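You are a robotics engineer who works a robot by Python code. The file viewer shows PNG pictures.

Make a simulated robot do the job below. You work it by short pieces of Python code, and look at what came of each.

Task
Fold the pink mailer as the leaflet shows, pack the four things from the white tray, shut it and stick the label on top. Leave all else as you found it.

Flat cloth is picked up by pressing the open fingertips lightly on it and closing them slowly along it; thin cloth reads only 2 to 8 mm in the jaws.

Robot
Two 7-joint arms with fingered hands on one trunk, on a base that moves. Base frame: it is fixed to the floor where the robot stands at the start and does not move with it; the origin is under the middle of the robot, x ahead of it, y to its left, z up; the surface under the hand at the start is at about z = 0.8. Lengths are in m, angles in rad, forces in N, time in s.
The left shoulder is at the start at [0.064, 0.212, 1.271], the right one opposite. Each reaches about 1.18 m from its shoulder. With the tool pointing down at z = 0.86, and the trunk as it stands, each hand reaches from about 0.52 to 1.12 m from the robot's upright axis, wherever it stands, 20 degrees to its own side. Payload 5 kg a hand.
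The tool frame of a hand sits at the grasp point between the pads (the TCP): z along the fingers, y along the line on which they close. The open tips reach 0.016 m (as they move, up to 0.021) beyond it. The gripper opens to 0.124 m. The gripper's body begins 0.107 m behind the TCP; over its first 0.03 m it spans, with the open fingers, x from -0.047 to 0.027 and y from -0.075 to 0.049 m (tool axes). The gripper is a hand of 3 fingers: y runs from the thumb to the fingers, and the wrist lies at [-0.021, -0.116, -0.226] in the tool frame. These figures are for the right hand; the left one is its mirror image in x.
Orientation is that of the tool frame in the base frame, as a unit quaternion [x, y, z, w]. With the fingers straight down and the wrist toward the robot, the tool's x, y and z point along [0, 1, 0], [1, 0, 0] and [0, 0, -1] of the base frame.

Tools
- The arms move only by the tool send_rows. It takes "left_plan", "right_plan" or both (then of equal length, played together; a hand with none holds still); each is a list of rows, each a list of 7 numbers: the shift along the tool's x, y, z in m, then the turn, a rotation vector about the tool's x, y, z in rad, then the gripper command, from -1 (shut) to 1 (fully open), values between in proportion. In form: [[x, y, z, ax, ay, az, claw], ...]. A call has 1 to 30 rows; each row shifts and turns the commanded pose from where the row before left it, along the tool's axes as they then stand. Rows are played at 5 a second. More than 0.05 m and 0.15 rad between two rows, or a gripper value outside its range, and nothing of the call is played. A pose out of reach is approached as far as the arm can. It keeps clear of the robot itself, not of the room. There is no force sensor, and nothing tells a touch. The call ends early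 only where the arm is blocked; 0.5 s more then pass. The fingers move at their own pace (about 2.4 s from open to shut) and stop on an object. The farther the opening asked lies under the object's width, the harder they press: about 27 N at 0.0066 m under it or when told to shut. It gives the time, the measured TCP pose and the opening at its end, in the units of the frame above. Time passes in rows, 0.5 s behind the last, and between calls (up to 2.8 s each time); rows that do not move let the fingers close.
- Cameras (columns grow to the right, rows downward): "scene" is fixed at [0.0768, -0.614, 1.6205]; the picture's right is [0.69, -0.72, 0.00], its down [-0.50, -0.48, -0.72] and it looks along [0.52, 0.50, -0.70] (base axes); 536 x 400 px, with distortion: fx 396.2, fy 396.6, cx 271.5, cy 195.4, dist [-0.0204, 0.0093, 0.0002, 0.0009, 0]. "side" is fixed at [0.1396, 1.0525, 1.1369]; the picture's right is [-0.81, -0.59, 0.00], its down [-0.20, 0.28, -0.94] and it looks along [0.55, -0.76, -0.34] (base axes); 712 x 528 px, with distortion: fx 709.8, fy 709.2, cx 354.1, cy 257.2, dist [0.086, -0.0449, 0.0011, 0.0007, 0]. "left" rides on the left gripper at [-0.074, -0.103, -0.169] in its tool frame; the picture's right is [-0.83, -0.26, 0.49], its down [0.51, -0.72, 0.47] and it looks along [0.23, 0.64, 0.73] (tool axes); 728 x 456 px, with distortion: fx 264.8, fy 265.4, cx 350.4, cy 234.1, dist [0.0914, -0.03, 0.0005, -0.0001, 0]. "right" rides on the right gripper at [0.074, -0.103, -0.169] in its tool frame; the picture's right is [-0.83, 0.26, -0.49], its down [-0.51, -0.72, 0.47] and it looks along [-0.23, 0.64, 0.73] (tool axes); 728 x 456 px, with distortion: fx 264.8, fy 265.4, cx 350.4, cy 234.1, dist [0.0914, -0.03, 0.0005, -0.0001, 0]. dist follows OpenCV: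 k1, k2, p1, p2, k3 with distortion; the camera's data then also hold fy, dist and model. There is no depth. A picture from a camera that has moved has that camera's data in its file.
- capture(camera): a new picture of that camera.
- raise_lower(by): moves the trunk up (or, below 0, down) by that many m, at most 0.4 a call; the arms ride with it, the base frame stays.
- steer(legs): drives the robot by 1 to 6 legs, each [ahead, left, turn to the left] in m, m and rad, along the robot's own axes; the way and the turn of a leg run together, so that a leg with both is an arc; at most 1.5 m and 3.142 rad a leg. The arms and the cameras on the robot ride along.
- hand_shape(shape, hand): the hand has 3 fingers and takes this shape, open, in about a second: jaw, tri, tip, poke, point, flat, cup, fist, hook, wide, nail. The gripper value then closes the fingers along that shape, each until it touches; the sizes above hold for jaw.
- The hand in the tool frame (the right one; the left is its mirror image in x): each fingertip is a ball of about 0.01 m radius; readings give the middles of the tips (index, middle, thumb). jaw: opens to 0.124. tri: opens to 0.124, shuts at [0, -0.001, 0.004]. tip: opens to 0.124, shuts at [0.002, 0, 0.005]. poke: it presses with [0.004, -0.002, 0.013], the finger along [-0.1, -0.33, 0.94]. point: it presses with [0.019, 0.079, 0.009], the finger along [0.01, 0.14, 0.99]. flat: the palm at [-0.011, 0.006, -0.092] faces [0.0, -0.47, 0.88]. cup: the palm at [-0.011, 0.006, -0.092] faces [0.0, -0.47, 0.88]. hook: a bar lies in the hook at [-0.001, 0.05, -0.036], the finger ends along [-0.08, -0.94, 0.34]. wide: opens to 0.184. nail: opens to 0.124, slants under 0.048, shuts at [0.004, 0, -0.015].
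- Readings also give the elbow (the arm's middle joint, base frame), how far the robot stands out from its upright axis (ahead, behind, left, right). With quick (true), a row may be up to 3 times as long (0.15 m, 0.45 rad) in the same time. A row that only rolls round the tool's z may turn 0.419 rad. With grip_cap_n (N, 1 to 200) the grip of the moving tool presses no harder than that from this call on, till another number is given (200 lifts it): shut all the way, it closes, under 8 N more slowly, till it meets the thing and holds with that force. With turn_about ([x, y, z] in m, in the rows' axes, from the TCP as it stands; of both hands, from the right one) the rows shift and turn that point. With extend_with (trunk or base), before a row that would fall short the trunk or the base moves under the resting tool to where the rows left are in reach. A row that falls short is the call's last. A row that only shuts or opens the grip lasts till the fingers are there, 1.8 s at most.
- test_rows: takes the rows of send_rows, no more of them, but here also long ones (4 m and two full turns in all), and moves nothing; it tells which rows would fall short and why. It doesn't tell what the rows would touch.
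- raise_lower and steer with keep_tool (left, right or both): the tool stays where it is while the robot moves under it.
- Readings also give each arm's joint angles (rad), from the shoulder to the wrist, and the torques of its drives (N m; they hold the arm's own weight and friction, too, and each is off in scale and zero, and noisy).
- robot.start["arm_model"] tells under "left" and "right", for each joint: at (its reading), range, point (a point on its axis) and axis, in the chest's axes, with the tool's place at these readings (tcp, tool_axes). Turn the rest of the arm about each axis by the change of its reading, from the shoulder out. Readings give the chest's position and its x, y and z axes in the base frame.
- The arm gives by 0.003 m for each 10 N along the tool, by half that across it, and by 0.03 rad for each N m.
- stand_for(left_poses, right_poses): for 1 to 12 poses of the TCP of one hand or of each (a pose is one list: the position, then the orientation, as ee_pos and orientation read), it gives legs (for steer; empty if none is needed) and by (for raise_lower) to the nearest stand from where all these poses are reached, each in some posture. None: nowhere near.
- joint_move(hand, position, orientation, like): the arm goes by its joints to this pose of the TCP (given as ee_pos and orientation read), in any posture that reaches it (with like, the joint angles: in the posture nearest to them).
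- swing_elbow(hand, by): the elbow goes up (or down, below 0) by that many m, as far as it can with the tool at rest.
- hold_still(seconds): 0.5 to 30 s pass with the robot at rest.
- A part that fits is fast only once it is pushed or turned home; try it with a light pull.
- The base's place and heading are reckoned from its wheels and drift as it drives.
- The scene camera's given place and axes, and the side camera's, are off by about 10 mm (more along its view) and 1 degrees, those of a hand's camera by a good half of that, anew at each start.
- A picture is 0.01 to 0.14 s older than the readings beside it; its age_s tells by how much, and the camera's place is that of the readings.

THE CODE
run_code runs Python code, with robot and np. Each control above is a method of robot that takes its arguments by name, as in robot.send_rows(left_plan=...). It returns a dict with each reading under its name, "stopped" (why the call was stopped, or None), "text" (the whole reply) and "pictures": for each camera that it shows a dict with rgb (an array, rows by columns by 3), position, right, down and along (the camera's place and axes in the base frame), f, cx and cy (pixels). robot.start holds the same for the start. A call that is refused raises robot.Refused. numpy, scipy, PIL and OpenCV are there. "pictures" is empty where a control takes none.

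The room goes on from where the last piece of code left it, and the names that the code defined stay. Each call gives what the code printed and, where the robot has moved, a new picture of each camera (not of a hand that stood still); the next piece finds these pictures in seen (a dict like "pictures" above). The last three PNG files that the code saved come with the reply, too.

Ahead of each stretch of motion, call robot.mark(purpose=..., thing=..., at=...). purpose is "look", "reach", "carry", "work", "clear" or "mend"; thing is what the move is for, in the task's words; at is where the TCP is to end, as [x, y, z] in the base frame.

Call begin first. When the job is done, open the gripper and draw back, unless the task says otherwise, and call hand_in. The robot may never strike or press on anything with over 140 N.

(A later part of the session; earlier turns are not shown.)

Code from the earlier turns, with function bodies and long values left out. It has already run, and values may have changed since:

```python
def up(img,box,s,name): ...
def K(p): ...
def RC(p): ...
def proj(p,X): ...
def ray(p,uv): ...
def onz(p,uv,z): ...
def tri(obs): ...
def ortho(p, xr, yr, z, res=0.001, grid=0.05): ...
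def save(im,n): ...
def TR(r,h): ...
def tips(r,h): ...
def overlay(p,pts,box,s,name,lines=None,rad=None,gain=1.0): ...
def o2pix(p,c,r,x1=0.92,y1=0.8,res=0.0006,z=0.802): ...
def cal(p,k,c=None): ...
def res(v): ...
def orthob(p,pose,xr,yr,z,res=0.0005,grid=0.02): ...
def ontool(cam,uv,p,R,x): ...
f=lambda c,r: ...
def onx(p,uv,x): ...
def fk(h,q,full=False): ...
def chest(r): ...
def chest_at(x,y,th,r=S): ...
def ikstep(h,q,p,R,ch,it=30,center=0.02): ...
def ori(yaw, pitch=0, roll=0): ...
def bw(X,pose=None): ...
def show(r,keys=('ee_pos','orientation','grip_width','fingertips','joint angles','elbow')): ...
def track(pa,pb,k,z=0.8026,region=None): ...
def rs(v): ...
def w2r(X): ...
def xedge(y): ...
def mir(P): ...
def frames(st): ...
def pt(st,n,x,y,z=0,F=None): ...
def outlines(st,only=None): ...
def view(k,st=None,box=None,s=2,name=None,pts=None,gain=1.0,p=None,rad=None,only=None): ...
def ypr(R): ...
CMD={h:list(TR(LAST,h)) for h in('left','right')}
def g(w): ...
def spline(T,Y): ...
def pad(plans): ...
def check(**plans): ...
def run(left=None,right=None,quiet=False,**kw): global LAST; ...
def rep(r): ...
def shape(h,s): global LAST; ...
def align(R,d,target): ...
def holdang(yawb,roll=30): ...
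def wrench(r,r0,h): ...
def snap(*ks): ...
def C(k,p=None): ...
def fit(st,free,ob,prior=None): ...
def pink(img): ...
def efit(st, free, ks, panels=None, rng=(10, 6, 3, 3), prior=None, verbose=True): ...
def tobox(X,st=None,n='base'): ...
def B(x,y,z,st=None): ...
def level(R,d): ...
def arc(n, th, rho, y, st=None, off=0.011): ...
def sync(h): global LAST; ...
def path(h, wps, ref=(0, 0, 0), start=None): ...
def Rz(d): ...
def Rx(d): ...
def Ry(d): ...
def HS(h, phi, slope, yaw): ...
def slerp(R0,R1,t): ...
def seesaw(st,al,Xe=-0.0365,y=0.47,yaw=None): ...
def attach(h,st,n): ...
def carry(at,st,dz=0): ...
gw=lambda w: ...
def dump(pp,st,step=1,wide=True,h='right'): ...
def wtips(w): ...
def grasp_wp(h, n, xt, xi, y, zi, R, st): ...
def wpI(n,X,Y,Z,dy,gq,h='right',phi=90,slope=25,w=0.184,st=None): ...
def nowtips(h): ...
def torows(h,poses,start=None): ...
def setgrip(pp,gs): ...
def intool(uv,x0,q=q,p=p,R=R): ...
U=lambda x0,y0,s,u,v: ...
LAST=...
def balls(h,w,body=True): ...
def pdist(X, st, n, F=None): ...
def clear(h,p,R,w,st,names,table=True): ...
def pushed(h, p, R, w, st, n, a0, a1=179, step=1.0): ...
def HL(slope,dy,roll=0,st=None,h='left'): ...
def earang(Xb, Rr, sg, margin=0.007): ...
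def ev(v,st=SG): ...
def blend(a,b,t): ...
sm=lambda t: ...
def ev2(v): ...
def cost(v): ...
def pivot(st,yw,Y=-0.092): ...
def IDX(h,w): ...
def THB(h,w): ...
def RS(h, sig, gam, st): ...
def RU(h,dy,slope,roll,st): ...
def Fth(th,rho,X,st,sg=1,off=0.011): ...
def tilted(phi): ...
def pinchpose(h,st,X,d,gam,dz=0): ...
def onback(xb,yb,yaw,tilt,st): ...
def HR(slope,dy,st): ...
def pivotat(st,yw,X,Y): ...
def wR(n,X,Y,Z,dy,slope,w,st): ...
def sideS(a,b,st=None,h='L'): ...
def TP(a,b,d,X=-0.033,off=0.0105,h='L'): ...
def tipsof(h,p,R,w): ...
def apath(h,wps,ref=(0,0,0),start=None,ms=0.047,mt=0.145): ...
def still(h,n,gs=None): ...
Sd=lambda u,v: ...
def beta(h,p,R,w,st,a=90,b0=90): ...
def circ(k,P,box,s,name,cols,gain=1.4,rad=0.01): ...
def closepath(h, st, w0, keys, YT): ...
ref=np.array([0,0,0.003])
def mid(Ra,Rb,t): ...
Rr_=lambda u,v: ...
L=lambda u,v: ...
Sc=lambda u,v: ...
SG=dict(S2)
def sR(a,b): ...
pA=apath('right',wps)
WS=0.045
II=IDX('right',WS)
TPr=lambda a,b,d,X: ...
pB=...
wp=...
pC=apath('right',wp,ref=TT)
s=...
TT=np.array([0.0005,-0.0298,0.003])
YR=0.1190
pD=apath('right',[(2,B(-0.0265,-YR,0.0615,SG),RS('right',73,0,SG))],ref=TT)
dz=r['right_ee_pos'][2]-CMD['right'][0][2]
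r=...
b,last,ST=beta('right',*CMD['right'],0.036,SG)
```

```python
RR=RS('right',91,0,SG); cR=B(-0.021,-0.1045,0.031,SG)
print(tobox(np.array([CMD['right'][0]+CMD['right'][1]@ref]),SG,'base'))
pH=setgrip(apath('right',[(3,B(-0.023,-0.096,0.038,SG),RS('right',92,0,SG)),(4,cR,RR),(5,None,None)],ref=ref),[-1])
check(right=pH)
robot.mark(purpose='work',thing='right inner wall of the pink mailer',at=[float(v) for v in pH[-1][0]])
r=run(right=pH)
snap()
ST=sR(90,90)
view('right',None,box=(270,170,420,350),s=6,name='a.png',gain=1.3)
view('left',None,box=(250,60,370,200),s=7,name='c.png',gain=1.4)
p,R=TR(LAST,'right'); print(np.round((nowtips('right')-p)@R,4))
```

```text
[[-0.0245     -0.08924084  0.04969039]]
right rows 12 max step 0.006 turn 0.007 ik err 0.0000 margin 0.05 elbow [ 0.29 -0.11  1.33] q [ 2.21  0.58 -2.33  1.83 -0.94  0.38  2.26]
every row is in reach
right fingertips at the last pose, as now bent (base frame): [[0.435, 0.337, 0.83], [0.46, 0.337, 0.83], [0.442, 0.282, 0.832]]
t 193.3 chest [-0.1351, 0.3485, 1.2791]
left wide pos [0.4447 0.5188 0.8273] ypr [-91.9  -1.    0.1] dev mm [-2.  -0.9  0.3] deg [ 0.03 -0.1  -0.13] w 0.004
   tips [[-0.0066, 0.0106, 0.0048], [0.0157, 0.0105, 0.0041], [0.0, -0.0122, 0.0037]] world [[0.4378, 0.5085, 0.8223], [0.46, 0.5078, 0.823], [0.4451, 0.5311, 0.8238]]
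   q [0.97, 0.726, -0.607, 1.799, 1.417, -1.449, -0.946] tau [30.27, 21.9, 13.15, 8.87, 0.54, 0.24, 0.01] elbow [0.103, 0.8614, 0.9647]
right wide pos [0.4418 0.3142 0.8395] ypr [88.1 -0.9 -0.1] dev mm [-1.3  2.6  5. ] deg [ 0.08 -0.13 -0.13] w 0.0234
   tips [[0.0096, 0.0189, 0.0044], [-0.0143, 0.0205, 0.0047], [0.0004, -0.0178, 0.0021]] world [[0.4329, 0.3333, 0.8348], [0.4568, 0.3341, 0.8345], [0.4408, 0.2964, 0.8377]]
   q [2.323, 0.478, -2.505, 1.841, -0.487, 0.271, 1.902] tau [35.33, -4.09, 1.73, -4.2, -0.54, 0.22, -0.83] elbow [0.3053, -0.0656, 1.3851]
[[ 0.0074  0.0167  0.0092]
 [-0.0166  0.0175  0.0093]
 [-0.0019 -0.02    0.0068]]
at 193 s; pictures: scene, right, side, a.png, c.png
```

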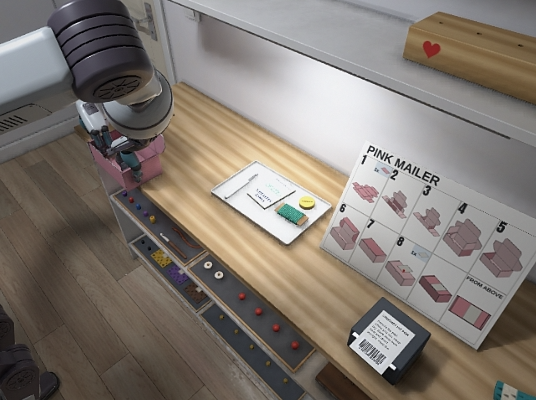

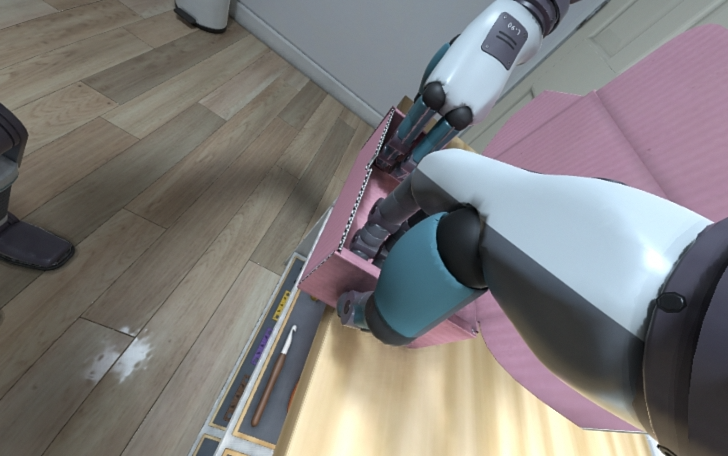

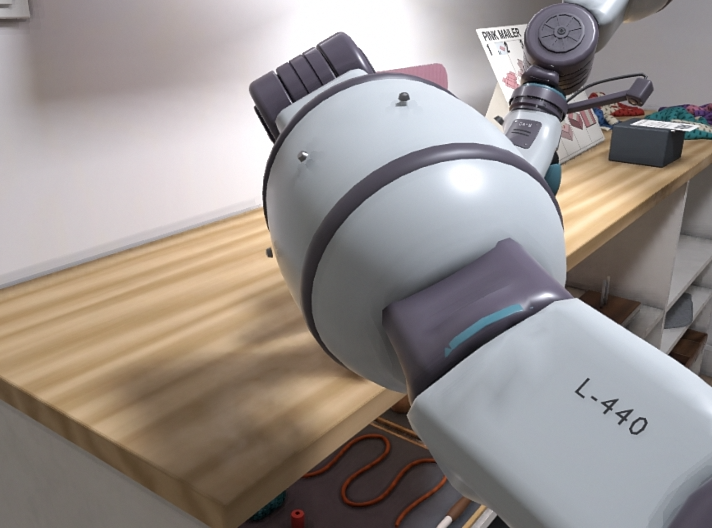

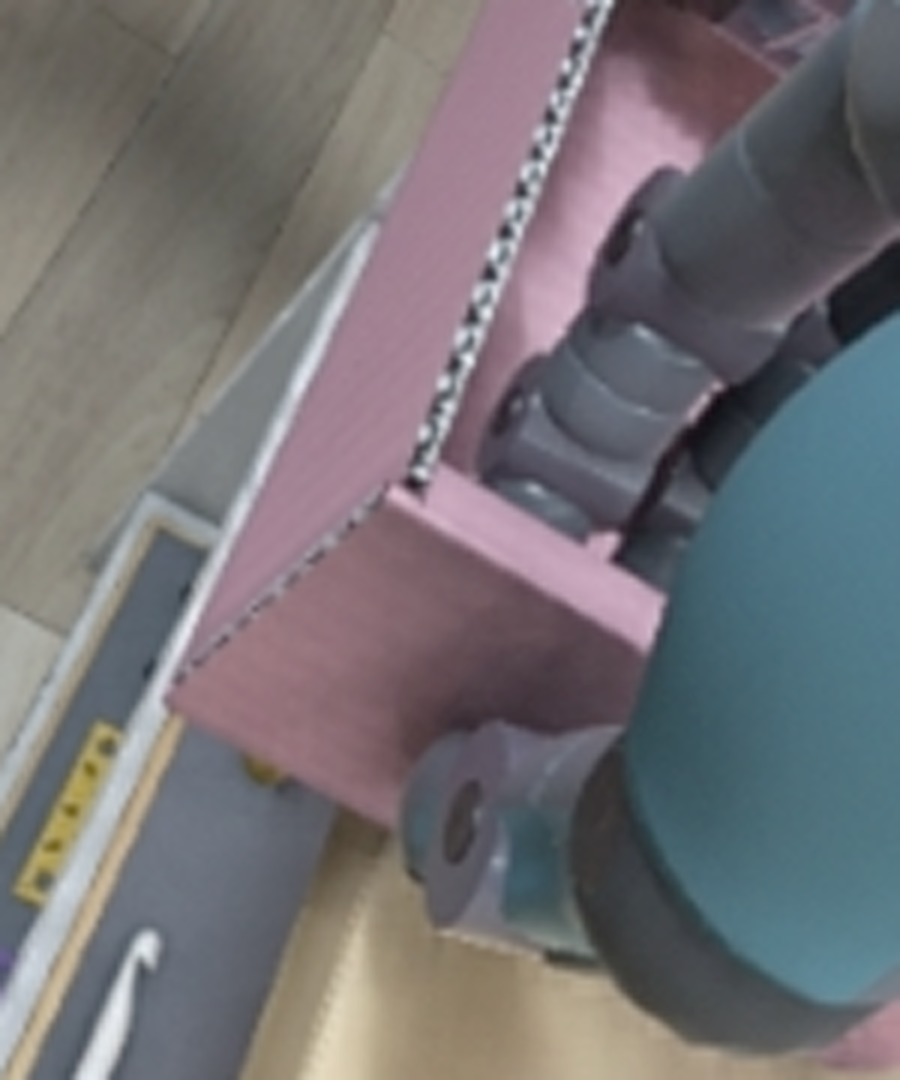

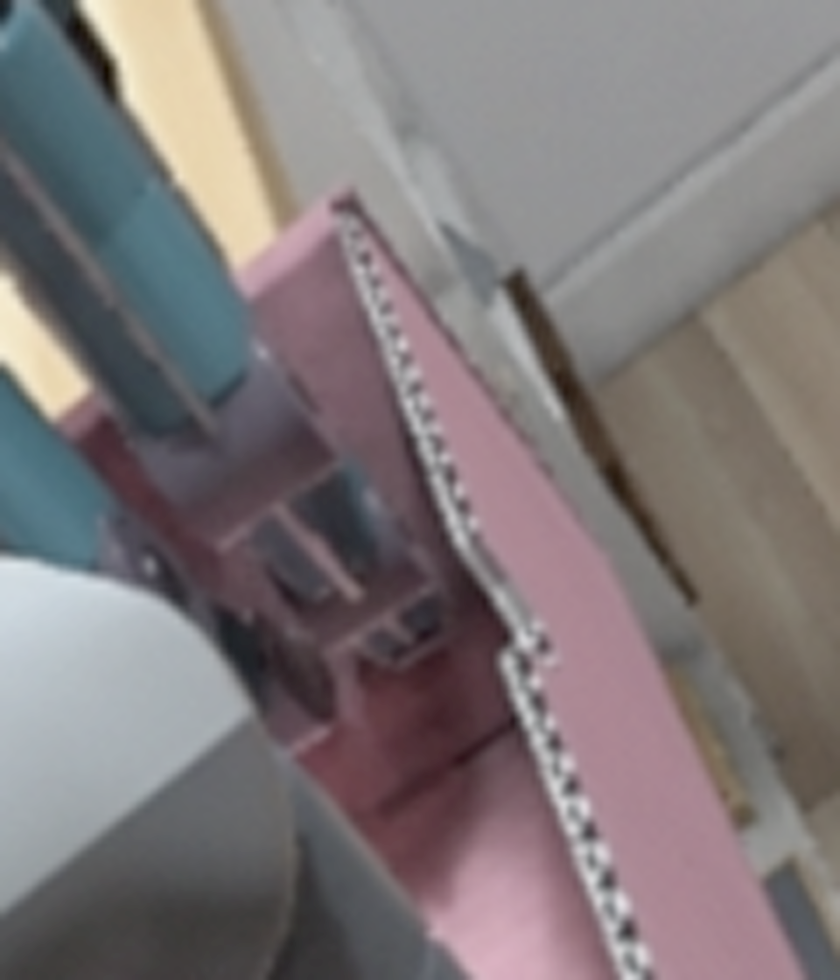

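```python
pI=setgrip(apath('right',[(3,CMD['right'][0]+[0,0.0005,0.0068],None),(5,None,None)]),[-1.0])
robot.mark(purpose='work',thing='right inner wall of the pink mailer',at=[float(v) for v in pI[-1][0]])
r=run(right=pI)
snap()
view('right',None,box=(270,170,420,350),s=6,name='a.png',gain=1.3)
view('left',None,box=(250,60,370,200),s=7,name='c.png',gain=1.4)
p,R=TR(LAST,'right'); print(np.round((nowtips('right')-p)@R,4))
```

```text
t 195.2 chest [-0.1333, 0.3471, 1.2793]
left wide pos [0.4467 0.5199 0.8277] ypr [-91.9  -1.    0.1] dev mm [-0.   0.2  0.7] deg [ 0.03 -0.1  -0.13] w 0.004
   tips [[-0.0066, 0.0106, 0.0048], [0.0157, 0.0105, 0.0041], [0.001, -0.0144, 0.003]] world [[0.4398, 0.5096, 0.8227], [0.462, 0.5089, 0.8234], [0.4482, 0.5343, 0.825]]
   q [0.97, 0.728, -0.606, 1.799, 1.417, -1.45, -0.946] tau [29.84, 17.43, 13.17, 10.28, 1.47, 0.96, 0.06] elbow [0.1028, 0.8616, 0.9703]
right wide pos [0.4425 0.3117 0.8411] ypr [87.9 -1.1 -0.2] dev mm [-0.6 -0.4 -0.2] deg [-0.15 -0.24 -0.24] w 0.0101
   tips [[0.0075, 0.0106, 0.0032], [-0.0146, 0.0124, 0.0029], [0.0001, -0.0137, 0.0019]] world [[0.4354, 0.3225, 0.8377], [0.4575, 0.3235, 0.838], [0.4419, 0.298, 0.8395]]
   q [2.332, 0.476, -2.512, 1.845, -0.487, 0.269, 1.908] tau [39.46, -6.33, 10.64, -1.89, 0.69, -0.17, -0.41] elbow [0.303, -0.0665, 1.3845]
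[[ 0.0069  0.0101  0.0029]
 [-0.0161  0.0109  0.003 ]
 [-0.001  -0.0126  0.0014]]
at 195 s; pictures: scene, right, side, a.png, c.png
```

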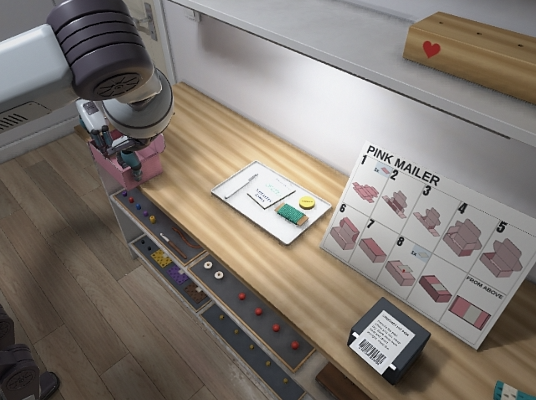

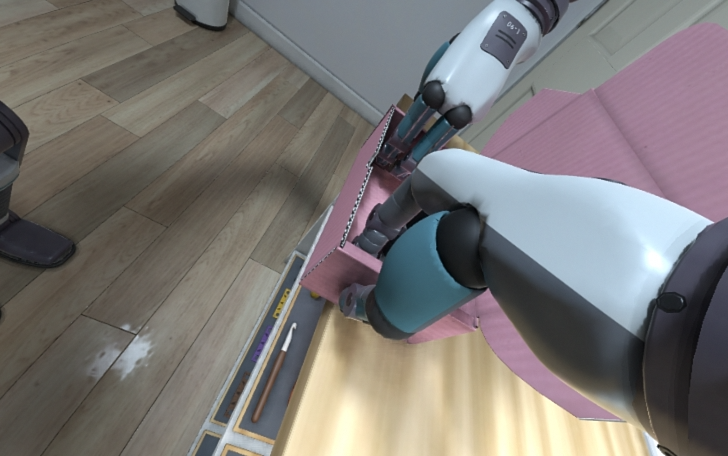

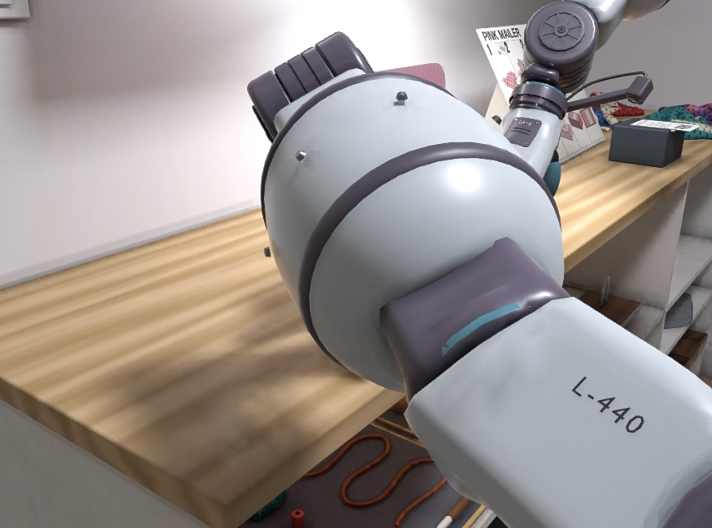

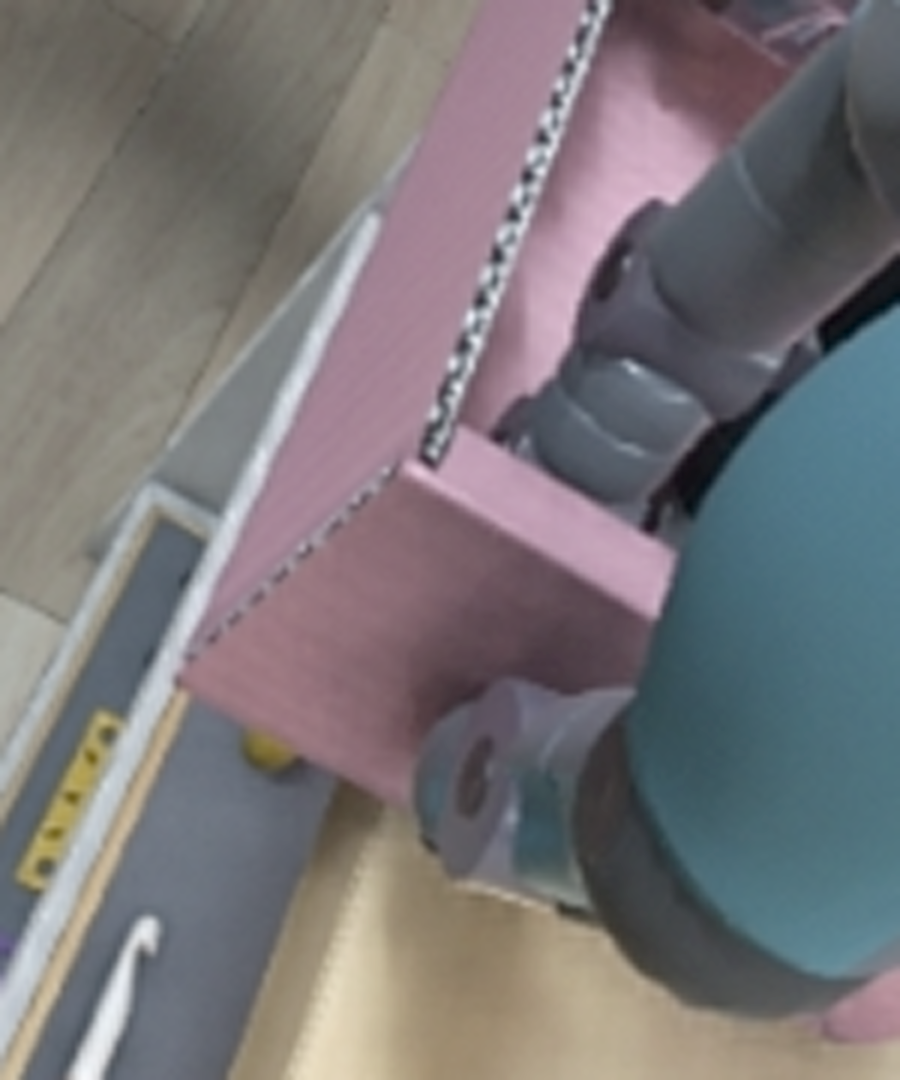

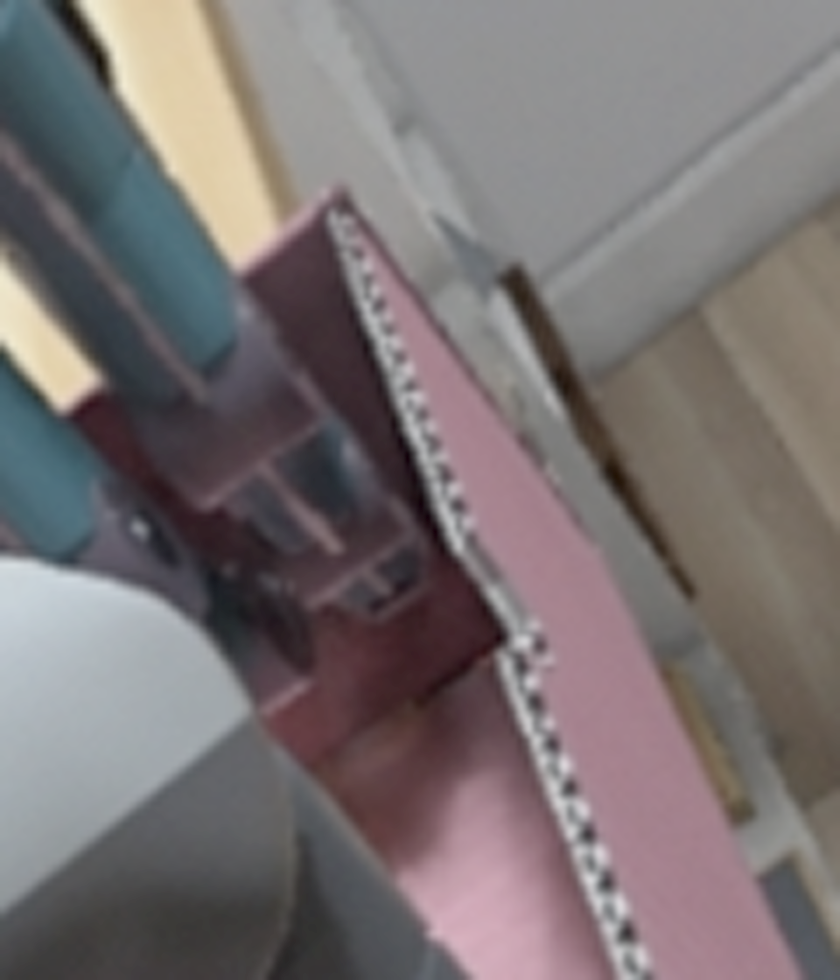

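```python
cR=CMD['right'][0]+CMD['right'][1]@ref; RR=CMD['right'][1].copy()
pJ=apath('right',[(5,cR+[0,0,-0.010],RS('right',98,0,SG))],ref=ref)
check(right=pJ)
robot.mark(purpose='work',thing='tabs of the right inner wall',at=[float(v) for v in pJ[-1][0]])
r=run(right=pJ,grip_cap_n=12)
snap()
view('right',None,box=(270,170,420,350),s=6,name='a.png',gain=1.3)
view('left',None,box=(250,60,370,200),s=7,name='c.png',gain=1.4)
```

```text
right rows 5 max step 0.003 turn 0.031 ik err 0.0000 margin 0.01 elbow [ 0.32 -0.02  1.4 ] q [ 2.36  0.38 -2.56  1.83 -0.67  0.28  2.15]
every row is in reach
right fingertips at the last pose, as now bent (base frame): [[0.436, 0.322, 0.827], [0.459, 0.322, 0.827], [0.443, 0.299, 0.831]]
t 196.5 chest [-0.1344, 0.3487, 1.2791]
left wide pos [0.4459 0.519  0.8282] ypr [-91.9  -1.1  -0. ] dev mm [-0.8 -0.7  1.2] deg [ 0.15  0.01 -0.13] w 0.004
   tips [[-0.0066, 0.0106, 0.0048], [0.0157, 0.0105, 0.0041], [0.001, -0.0144, 0.003]] world [[0.4389, 0.5087, 0.8232], [0.4612, 0.5081, 0.8239], [0.4474, 0.5334, 0.8255]]
   q [0.976, 0.735, -0.618, 1.799, 1.424, -1.442, -0.944] tau [29.78, 19.34, 13.27, 9.24, 1.02, 1.09, -0.12] elbow [0.1023, 0.8649, 0.9697]
right wide pos [0.443  0.3145 0.8356] ypr [88.  -8.  -0.4] dev mm [-0.1  2.   4.3] deg [-0.04 -0.37 -0.22] w 0.012
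   tips [[0.0084, 0.0105, 0.004], [-0.0148, 0.0116, 0.0017], [-0.0005, -0.0149, 0.003]] world [[0.435, 0.3246, 0.8301], [0.4582, 0.3252, 0.8324], [0.443, 0.2993, 0.8347]]
   q [2.375, 0.368, -2.569, 1.833, -0.627, 0.269, 2.122] tau [34.98, -6.29, 4.6, -2.77, 0.25, -0.22, -0.6] elbow [0.3129, -0.0201, 1.4111]
at 197 s; pictures: scene, right, side, a.png, c.png
```

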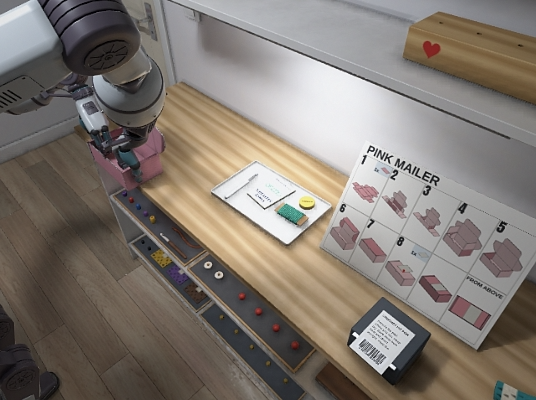

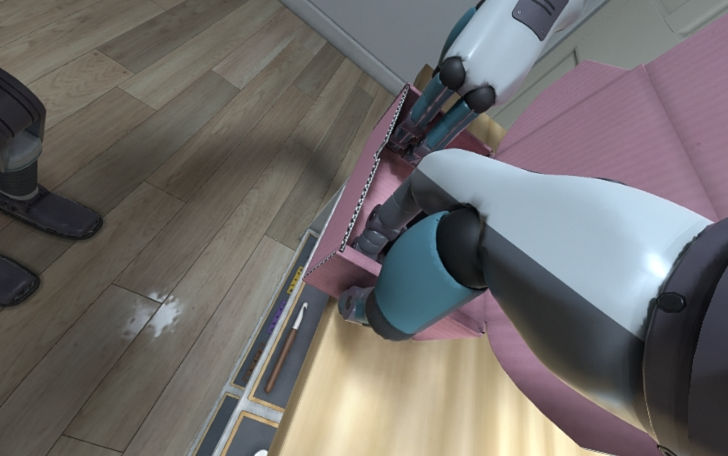

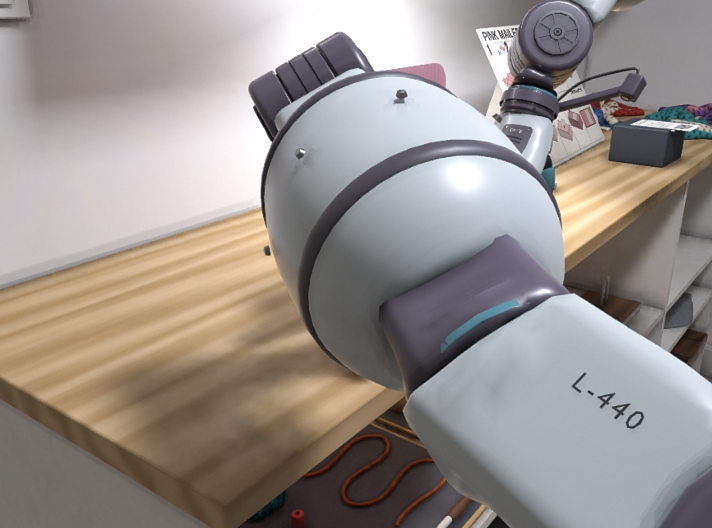

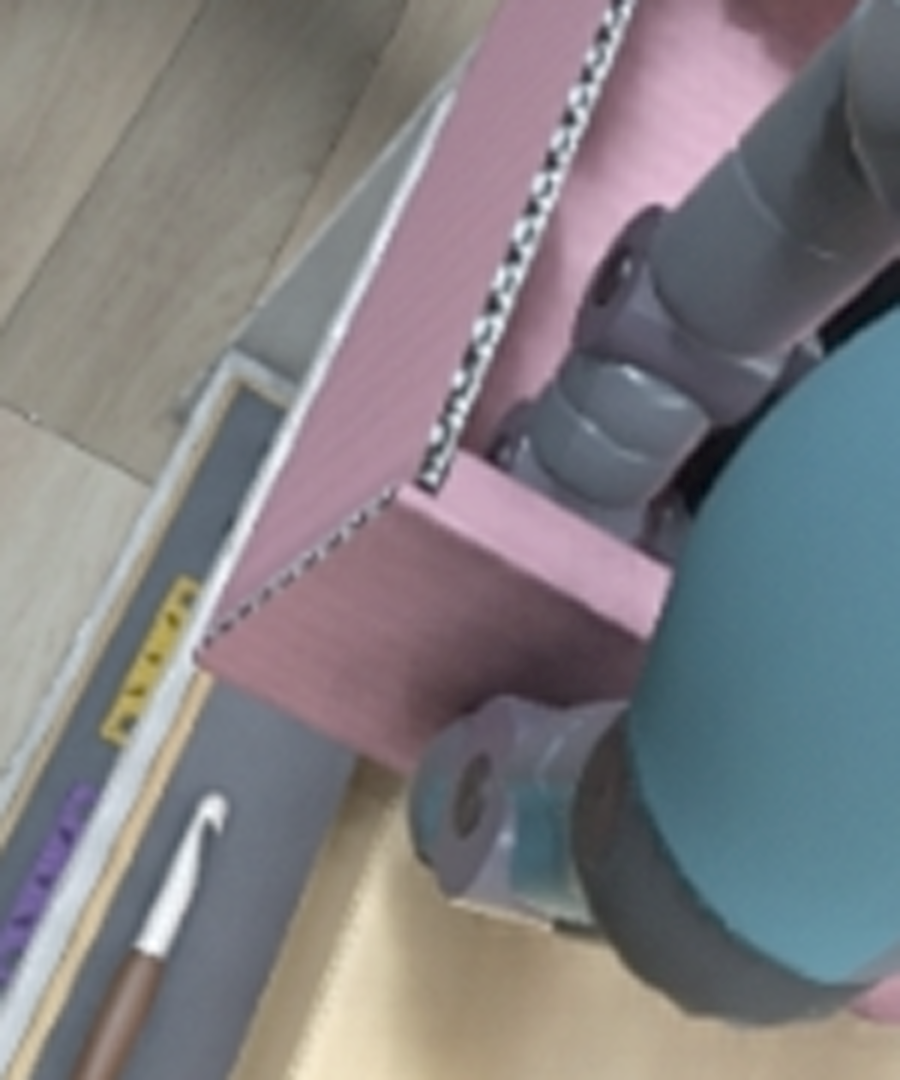

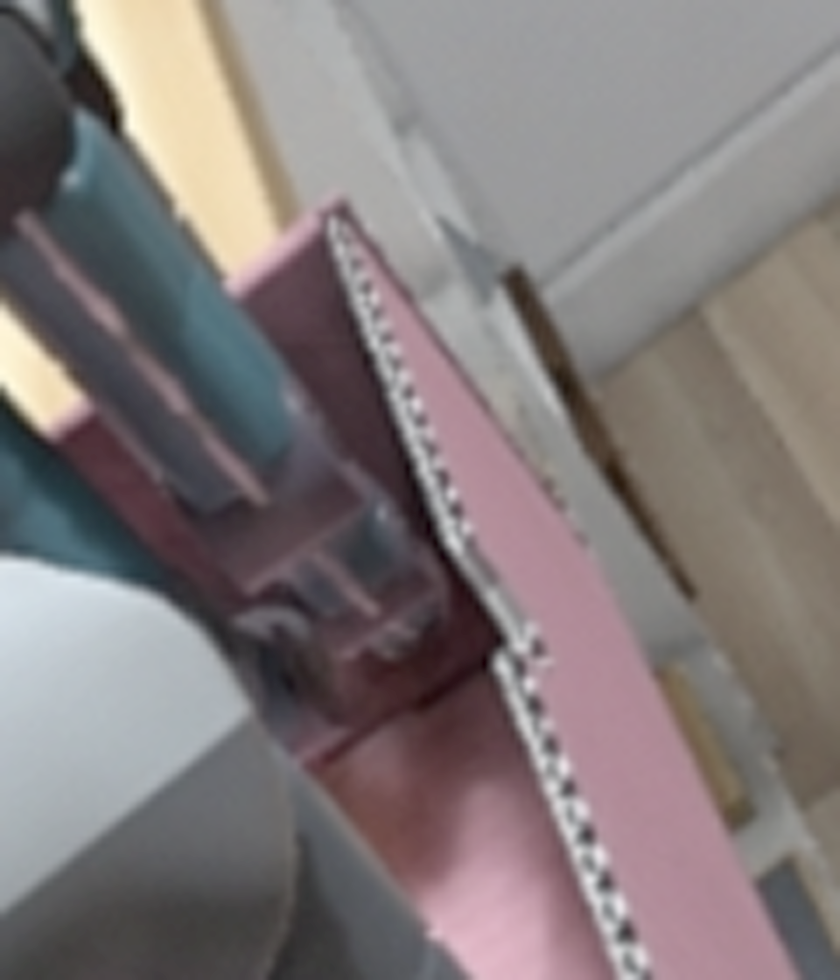

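```python
print(np.round(HL(20,-15),2))
SG=sR(90,90); SG.update(ebR=90,efR=90,ebL=90,efL=90)
view('right',SG,box=(270,30,728,456),s=3,name='a.png',gain=1.2)
view('left',SG,box=(0,0,450,420),s=3,name='b.png',gain=1.2)
D=np.array([0.062,0,0])
cL=CMD['left'][0]+CMD['left'][1]@ref; cR2=CMD['right'][0]+CMD['right'][1]@ref
pR=apath('right',[(2,cR2+[0,0.001,0.0045],RS('right',96,0,SG)),(6,cR2+D+[0,0.001,0.0045],RS('right',92,0,SG)),(2,cR2+D+[0,0.001,0.001],None)],ref=ref)
pL=apath('left',[(2,cL+[0,0,0.001],None),(6,cL+D+[0,0,0.001],None),(2,None,None)],ref=ref)
check(left=pL,right=pR)
```

```text
[[ 0.1   0.96 -0.27]
 [ 0.33 -0.29 -0.9 ]
 [-0.94 -0.   -0.34]]
left rows 10 max step 0.015 turn 0.000 ik err 0.0000 margin 0.58 elbow [0.16 0.86 1.01] q [ 1.16  0.73 -0.8   1.62  1.51 -1.37 -1.01]
right rows 10 max step 0.015 turn 0.019 ik err 0.0000 margin 0.02 elbow [ 0.3  -0.1   1.29] q [ 2.08  0.58 -2.15  1.65 -0.98  0.55  2.23]
every row is in reach
left fingertips at the last pose, as now bent (base frame): [[0.502, 0.51, 0.823], [0.524, 0.51, 0.824], [0.509, 0.534, 0.825]]
right fingertips at the last pose, as now bent (base frame): [[0.498, 0.323, 0.828], [0.521, 0.323, 0.83], [0.505, 0.298, 0.83]]
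at 197 s; pictures: scene, side, a.png, b.png
```

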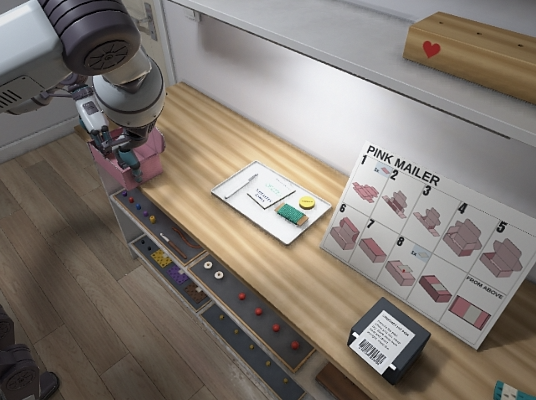

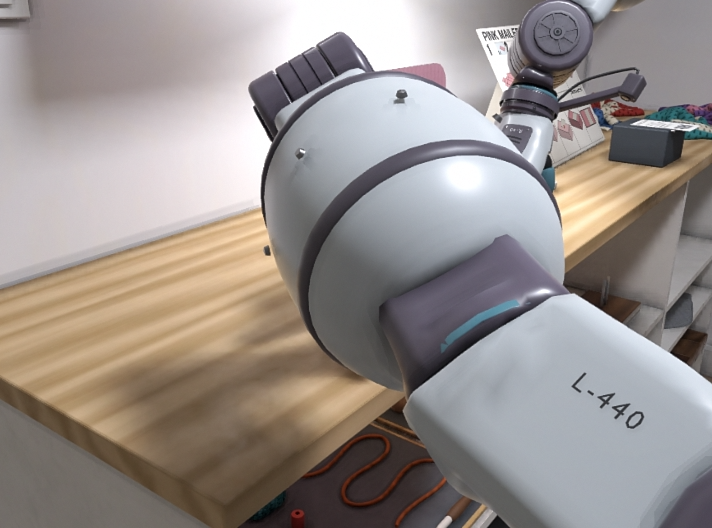

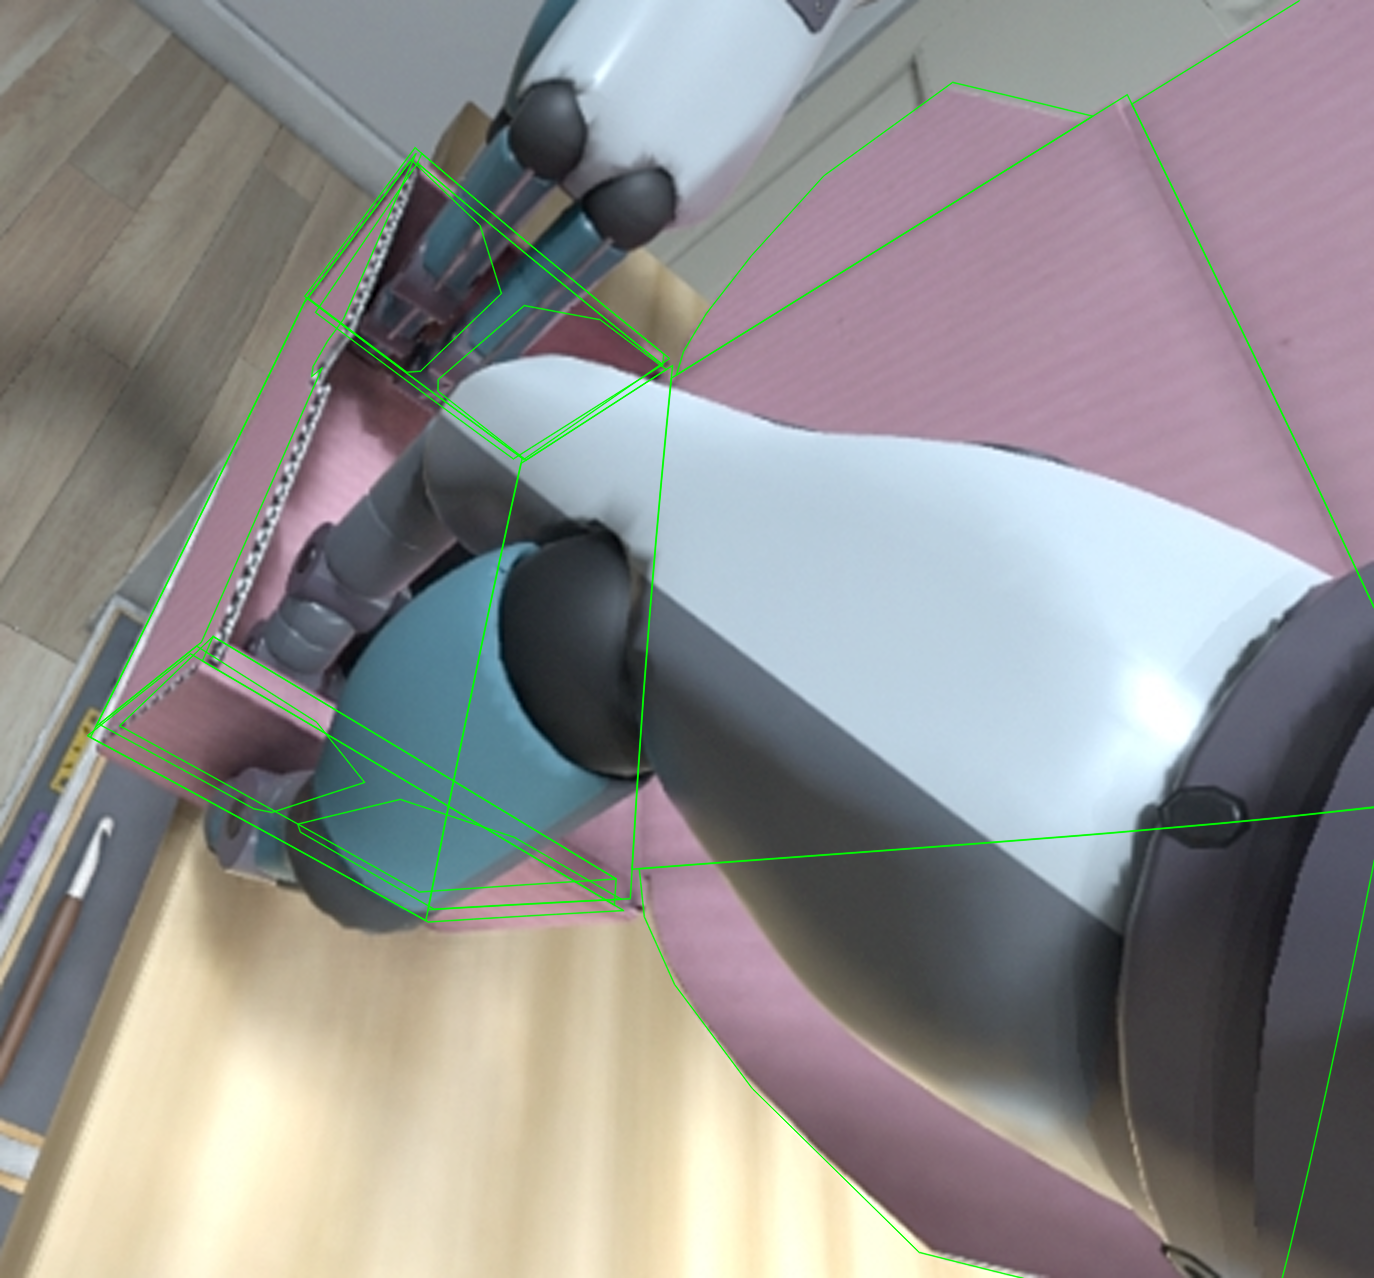

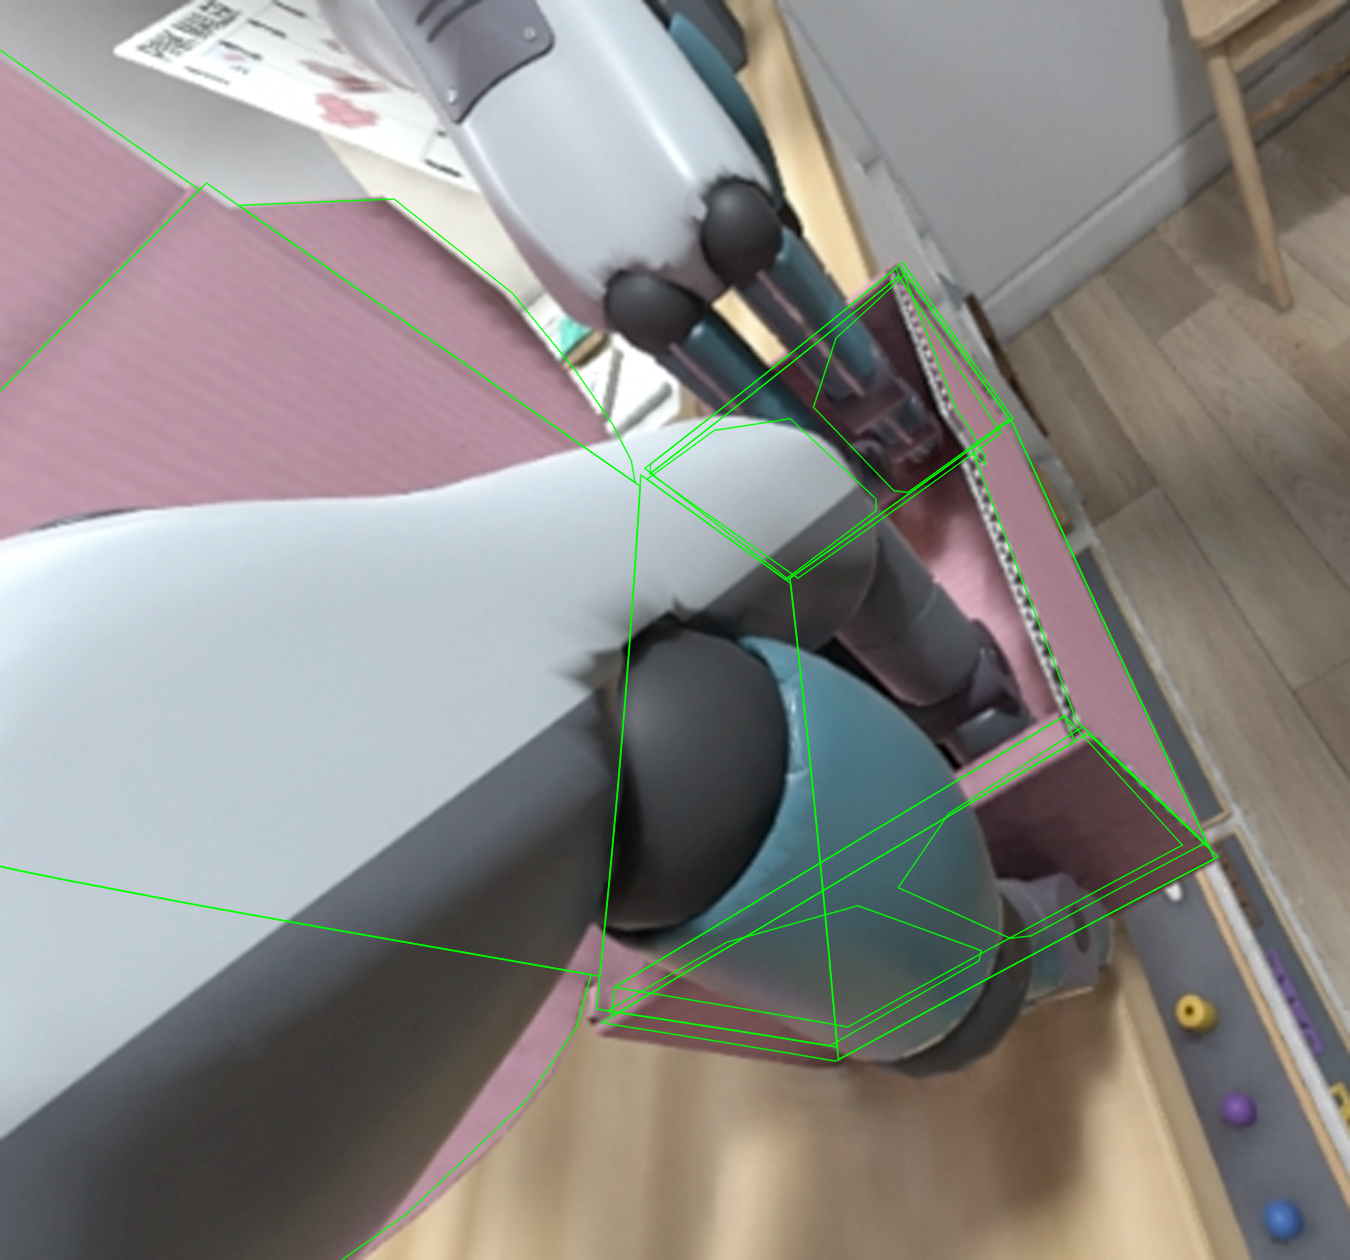

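```python
robot.mark(purpose='carry',thing='pink mailer',at=[float(v) for v in pR[-1][0]])
r=run(left=pL,right=pR,grip_cap_n=200)
snap()
SG['x']+=0.062
S1=efit(SG,['x','y','yaw','back','lid'],['left','right','side','scene'],panels=['base','front','back','lid','tuck','dustL','dustR'])
ST=dict(S1)
view('right',ST,s=2,name='a.png',gain=1.2)
view('left',ST,s=2,name='b.png',gain=1.2)
view('scene',ST,box=(70,50,230,210),s=6,name='c.png',gain=1.2)
```

```text
t 198.9 chest [-0.1345, 0.3486, 1.2793]
left wide pos [0.5086 0.5201 0.829 ] ypr [-91.9  -1.    0.1] dev mm [-0.1  0.4  1. ] deg [ 0.03 -0.1  -0.13] w 0.0034
   tips [[-0.0086, 0.0096, 0.0053], [0.0157, 0.0105, 0.0041], [-0.0012, -0.0139, 0.0044]] world [[0.4997, 0.5109, 0.8235], [0.5239, 0.5091, 0.8247], [0.5079, 0.5341, 0.8248]]
   q [1.08, 0.654, -0.641, 1.618, 1.421, -1.477, -1.021] tau [35.44, 15.47, 14.05, 10.51, 1.7, 0.68, -0.02] elbow [0.1498, 0.8342, 0.9784]
right wide pos [0.5041 0.3142 0.8362] ypr [88.1 -2.3 -0.2] dev mm [-1.   1.   3.9] deg [-0.29 -0.14 -0.13] w 0.0086
   tips [[0.0094, 0.0098, 0.0032], [-0.016, 0.0098, 0.0023], [-0.001, -0.0139, 0.0022]] world [[0.495, 0.3242, 0.8326], [0.5204, 0.3234, 0.8336], [0.5046, 0.3002, 0.8346]]
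   q [2.232, 0.476, -2.388, 1.658, -0.62, 0.426, 1.995] tau [39.53, -5.76, 8.56, -0.6, 0.68, -0.39, -0.35] elbow [0.3111, -0.0651, 1.3484]
{'x': 0.5314, 'y': 0.4161, 'yaw': -1.8731, 'back': 88.6149, 'lid': -1.1544} n 389 med 0.71 {'le:base': 32, 'le:front': 44, 'le:lid': 2, 'le:tuck': 5, 'le:dustL': 7, 'le:dustR': 26, 'ri:base': 42, 'ri:front': 44, 'ri:back': 1, 'ri:lid': 2, 'ri:tuck': 10, 'ri:dustL': 27, 'ri:dustR': 14, 'si:front': 4, 'si:tuck': 18, 'sc:base': 40, 'sc:front': 45, 'sc:back': 11, 'sc:dustR': 15}
at 199 s; pictures: scene, right, left, side, a.png, b.png, c.png
```

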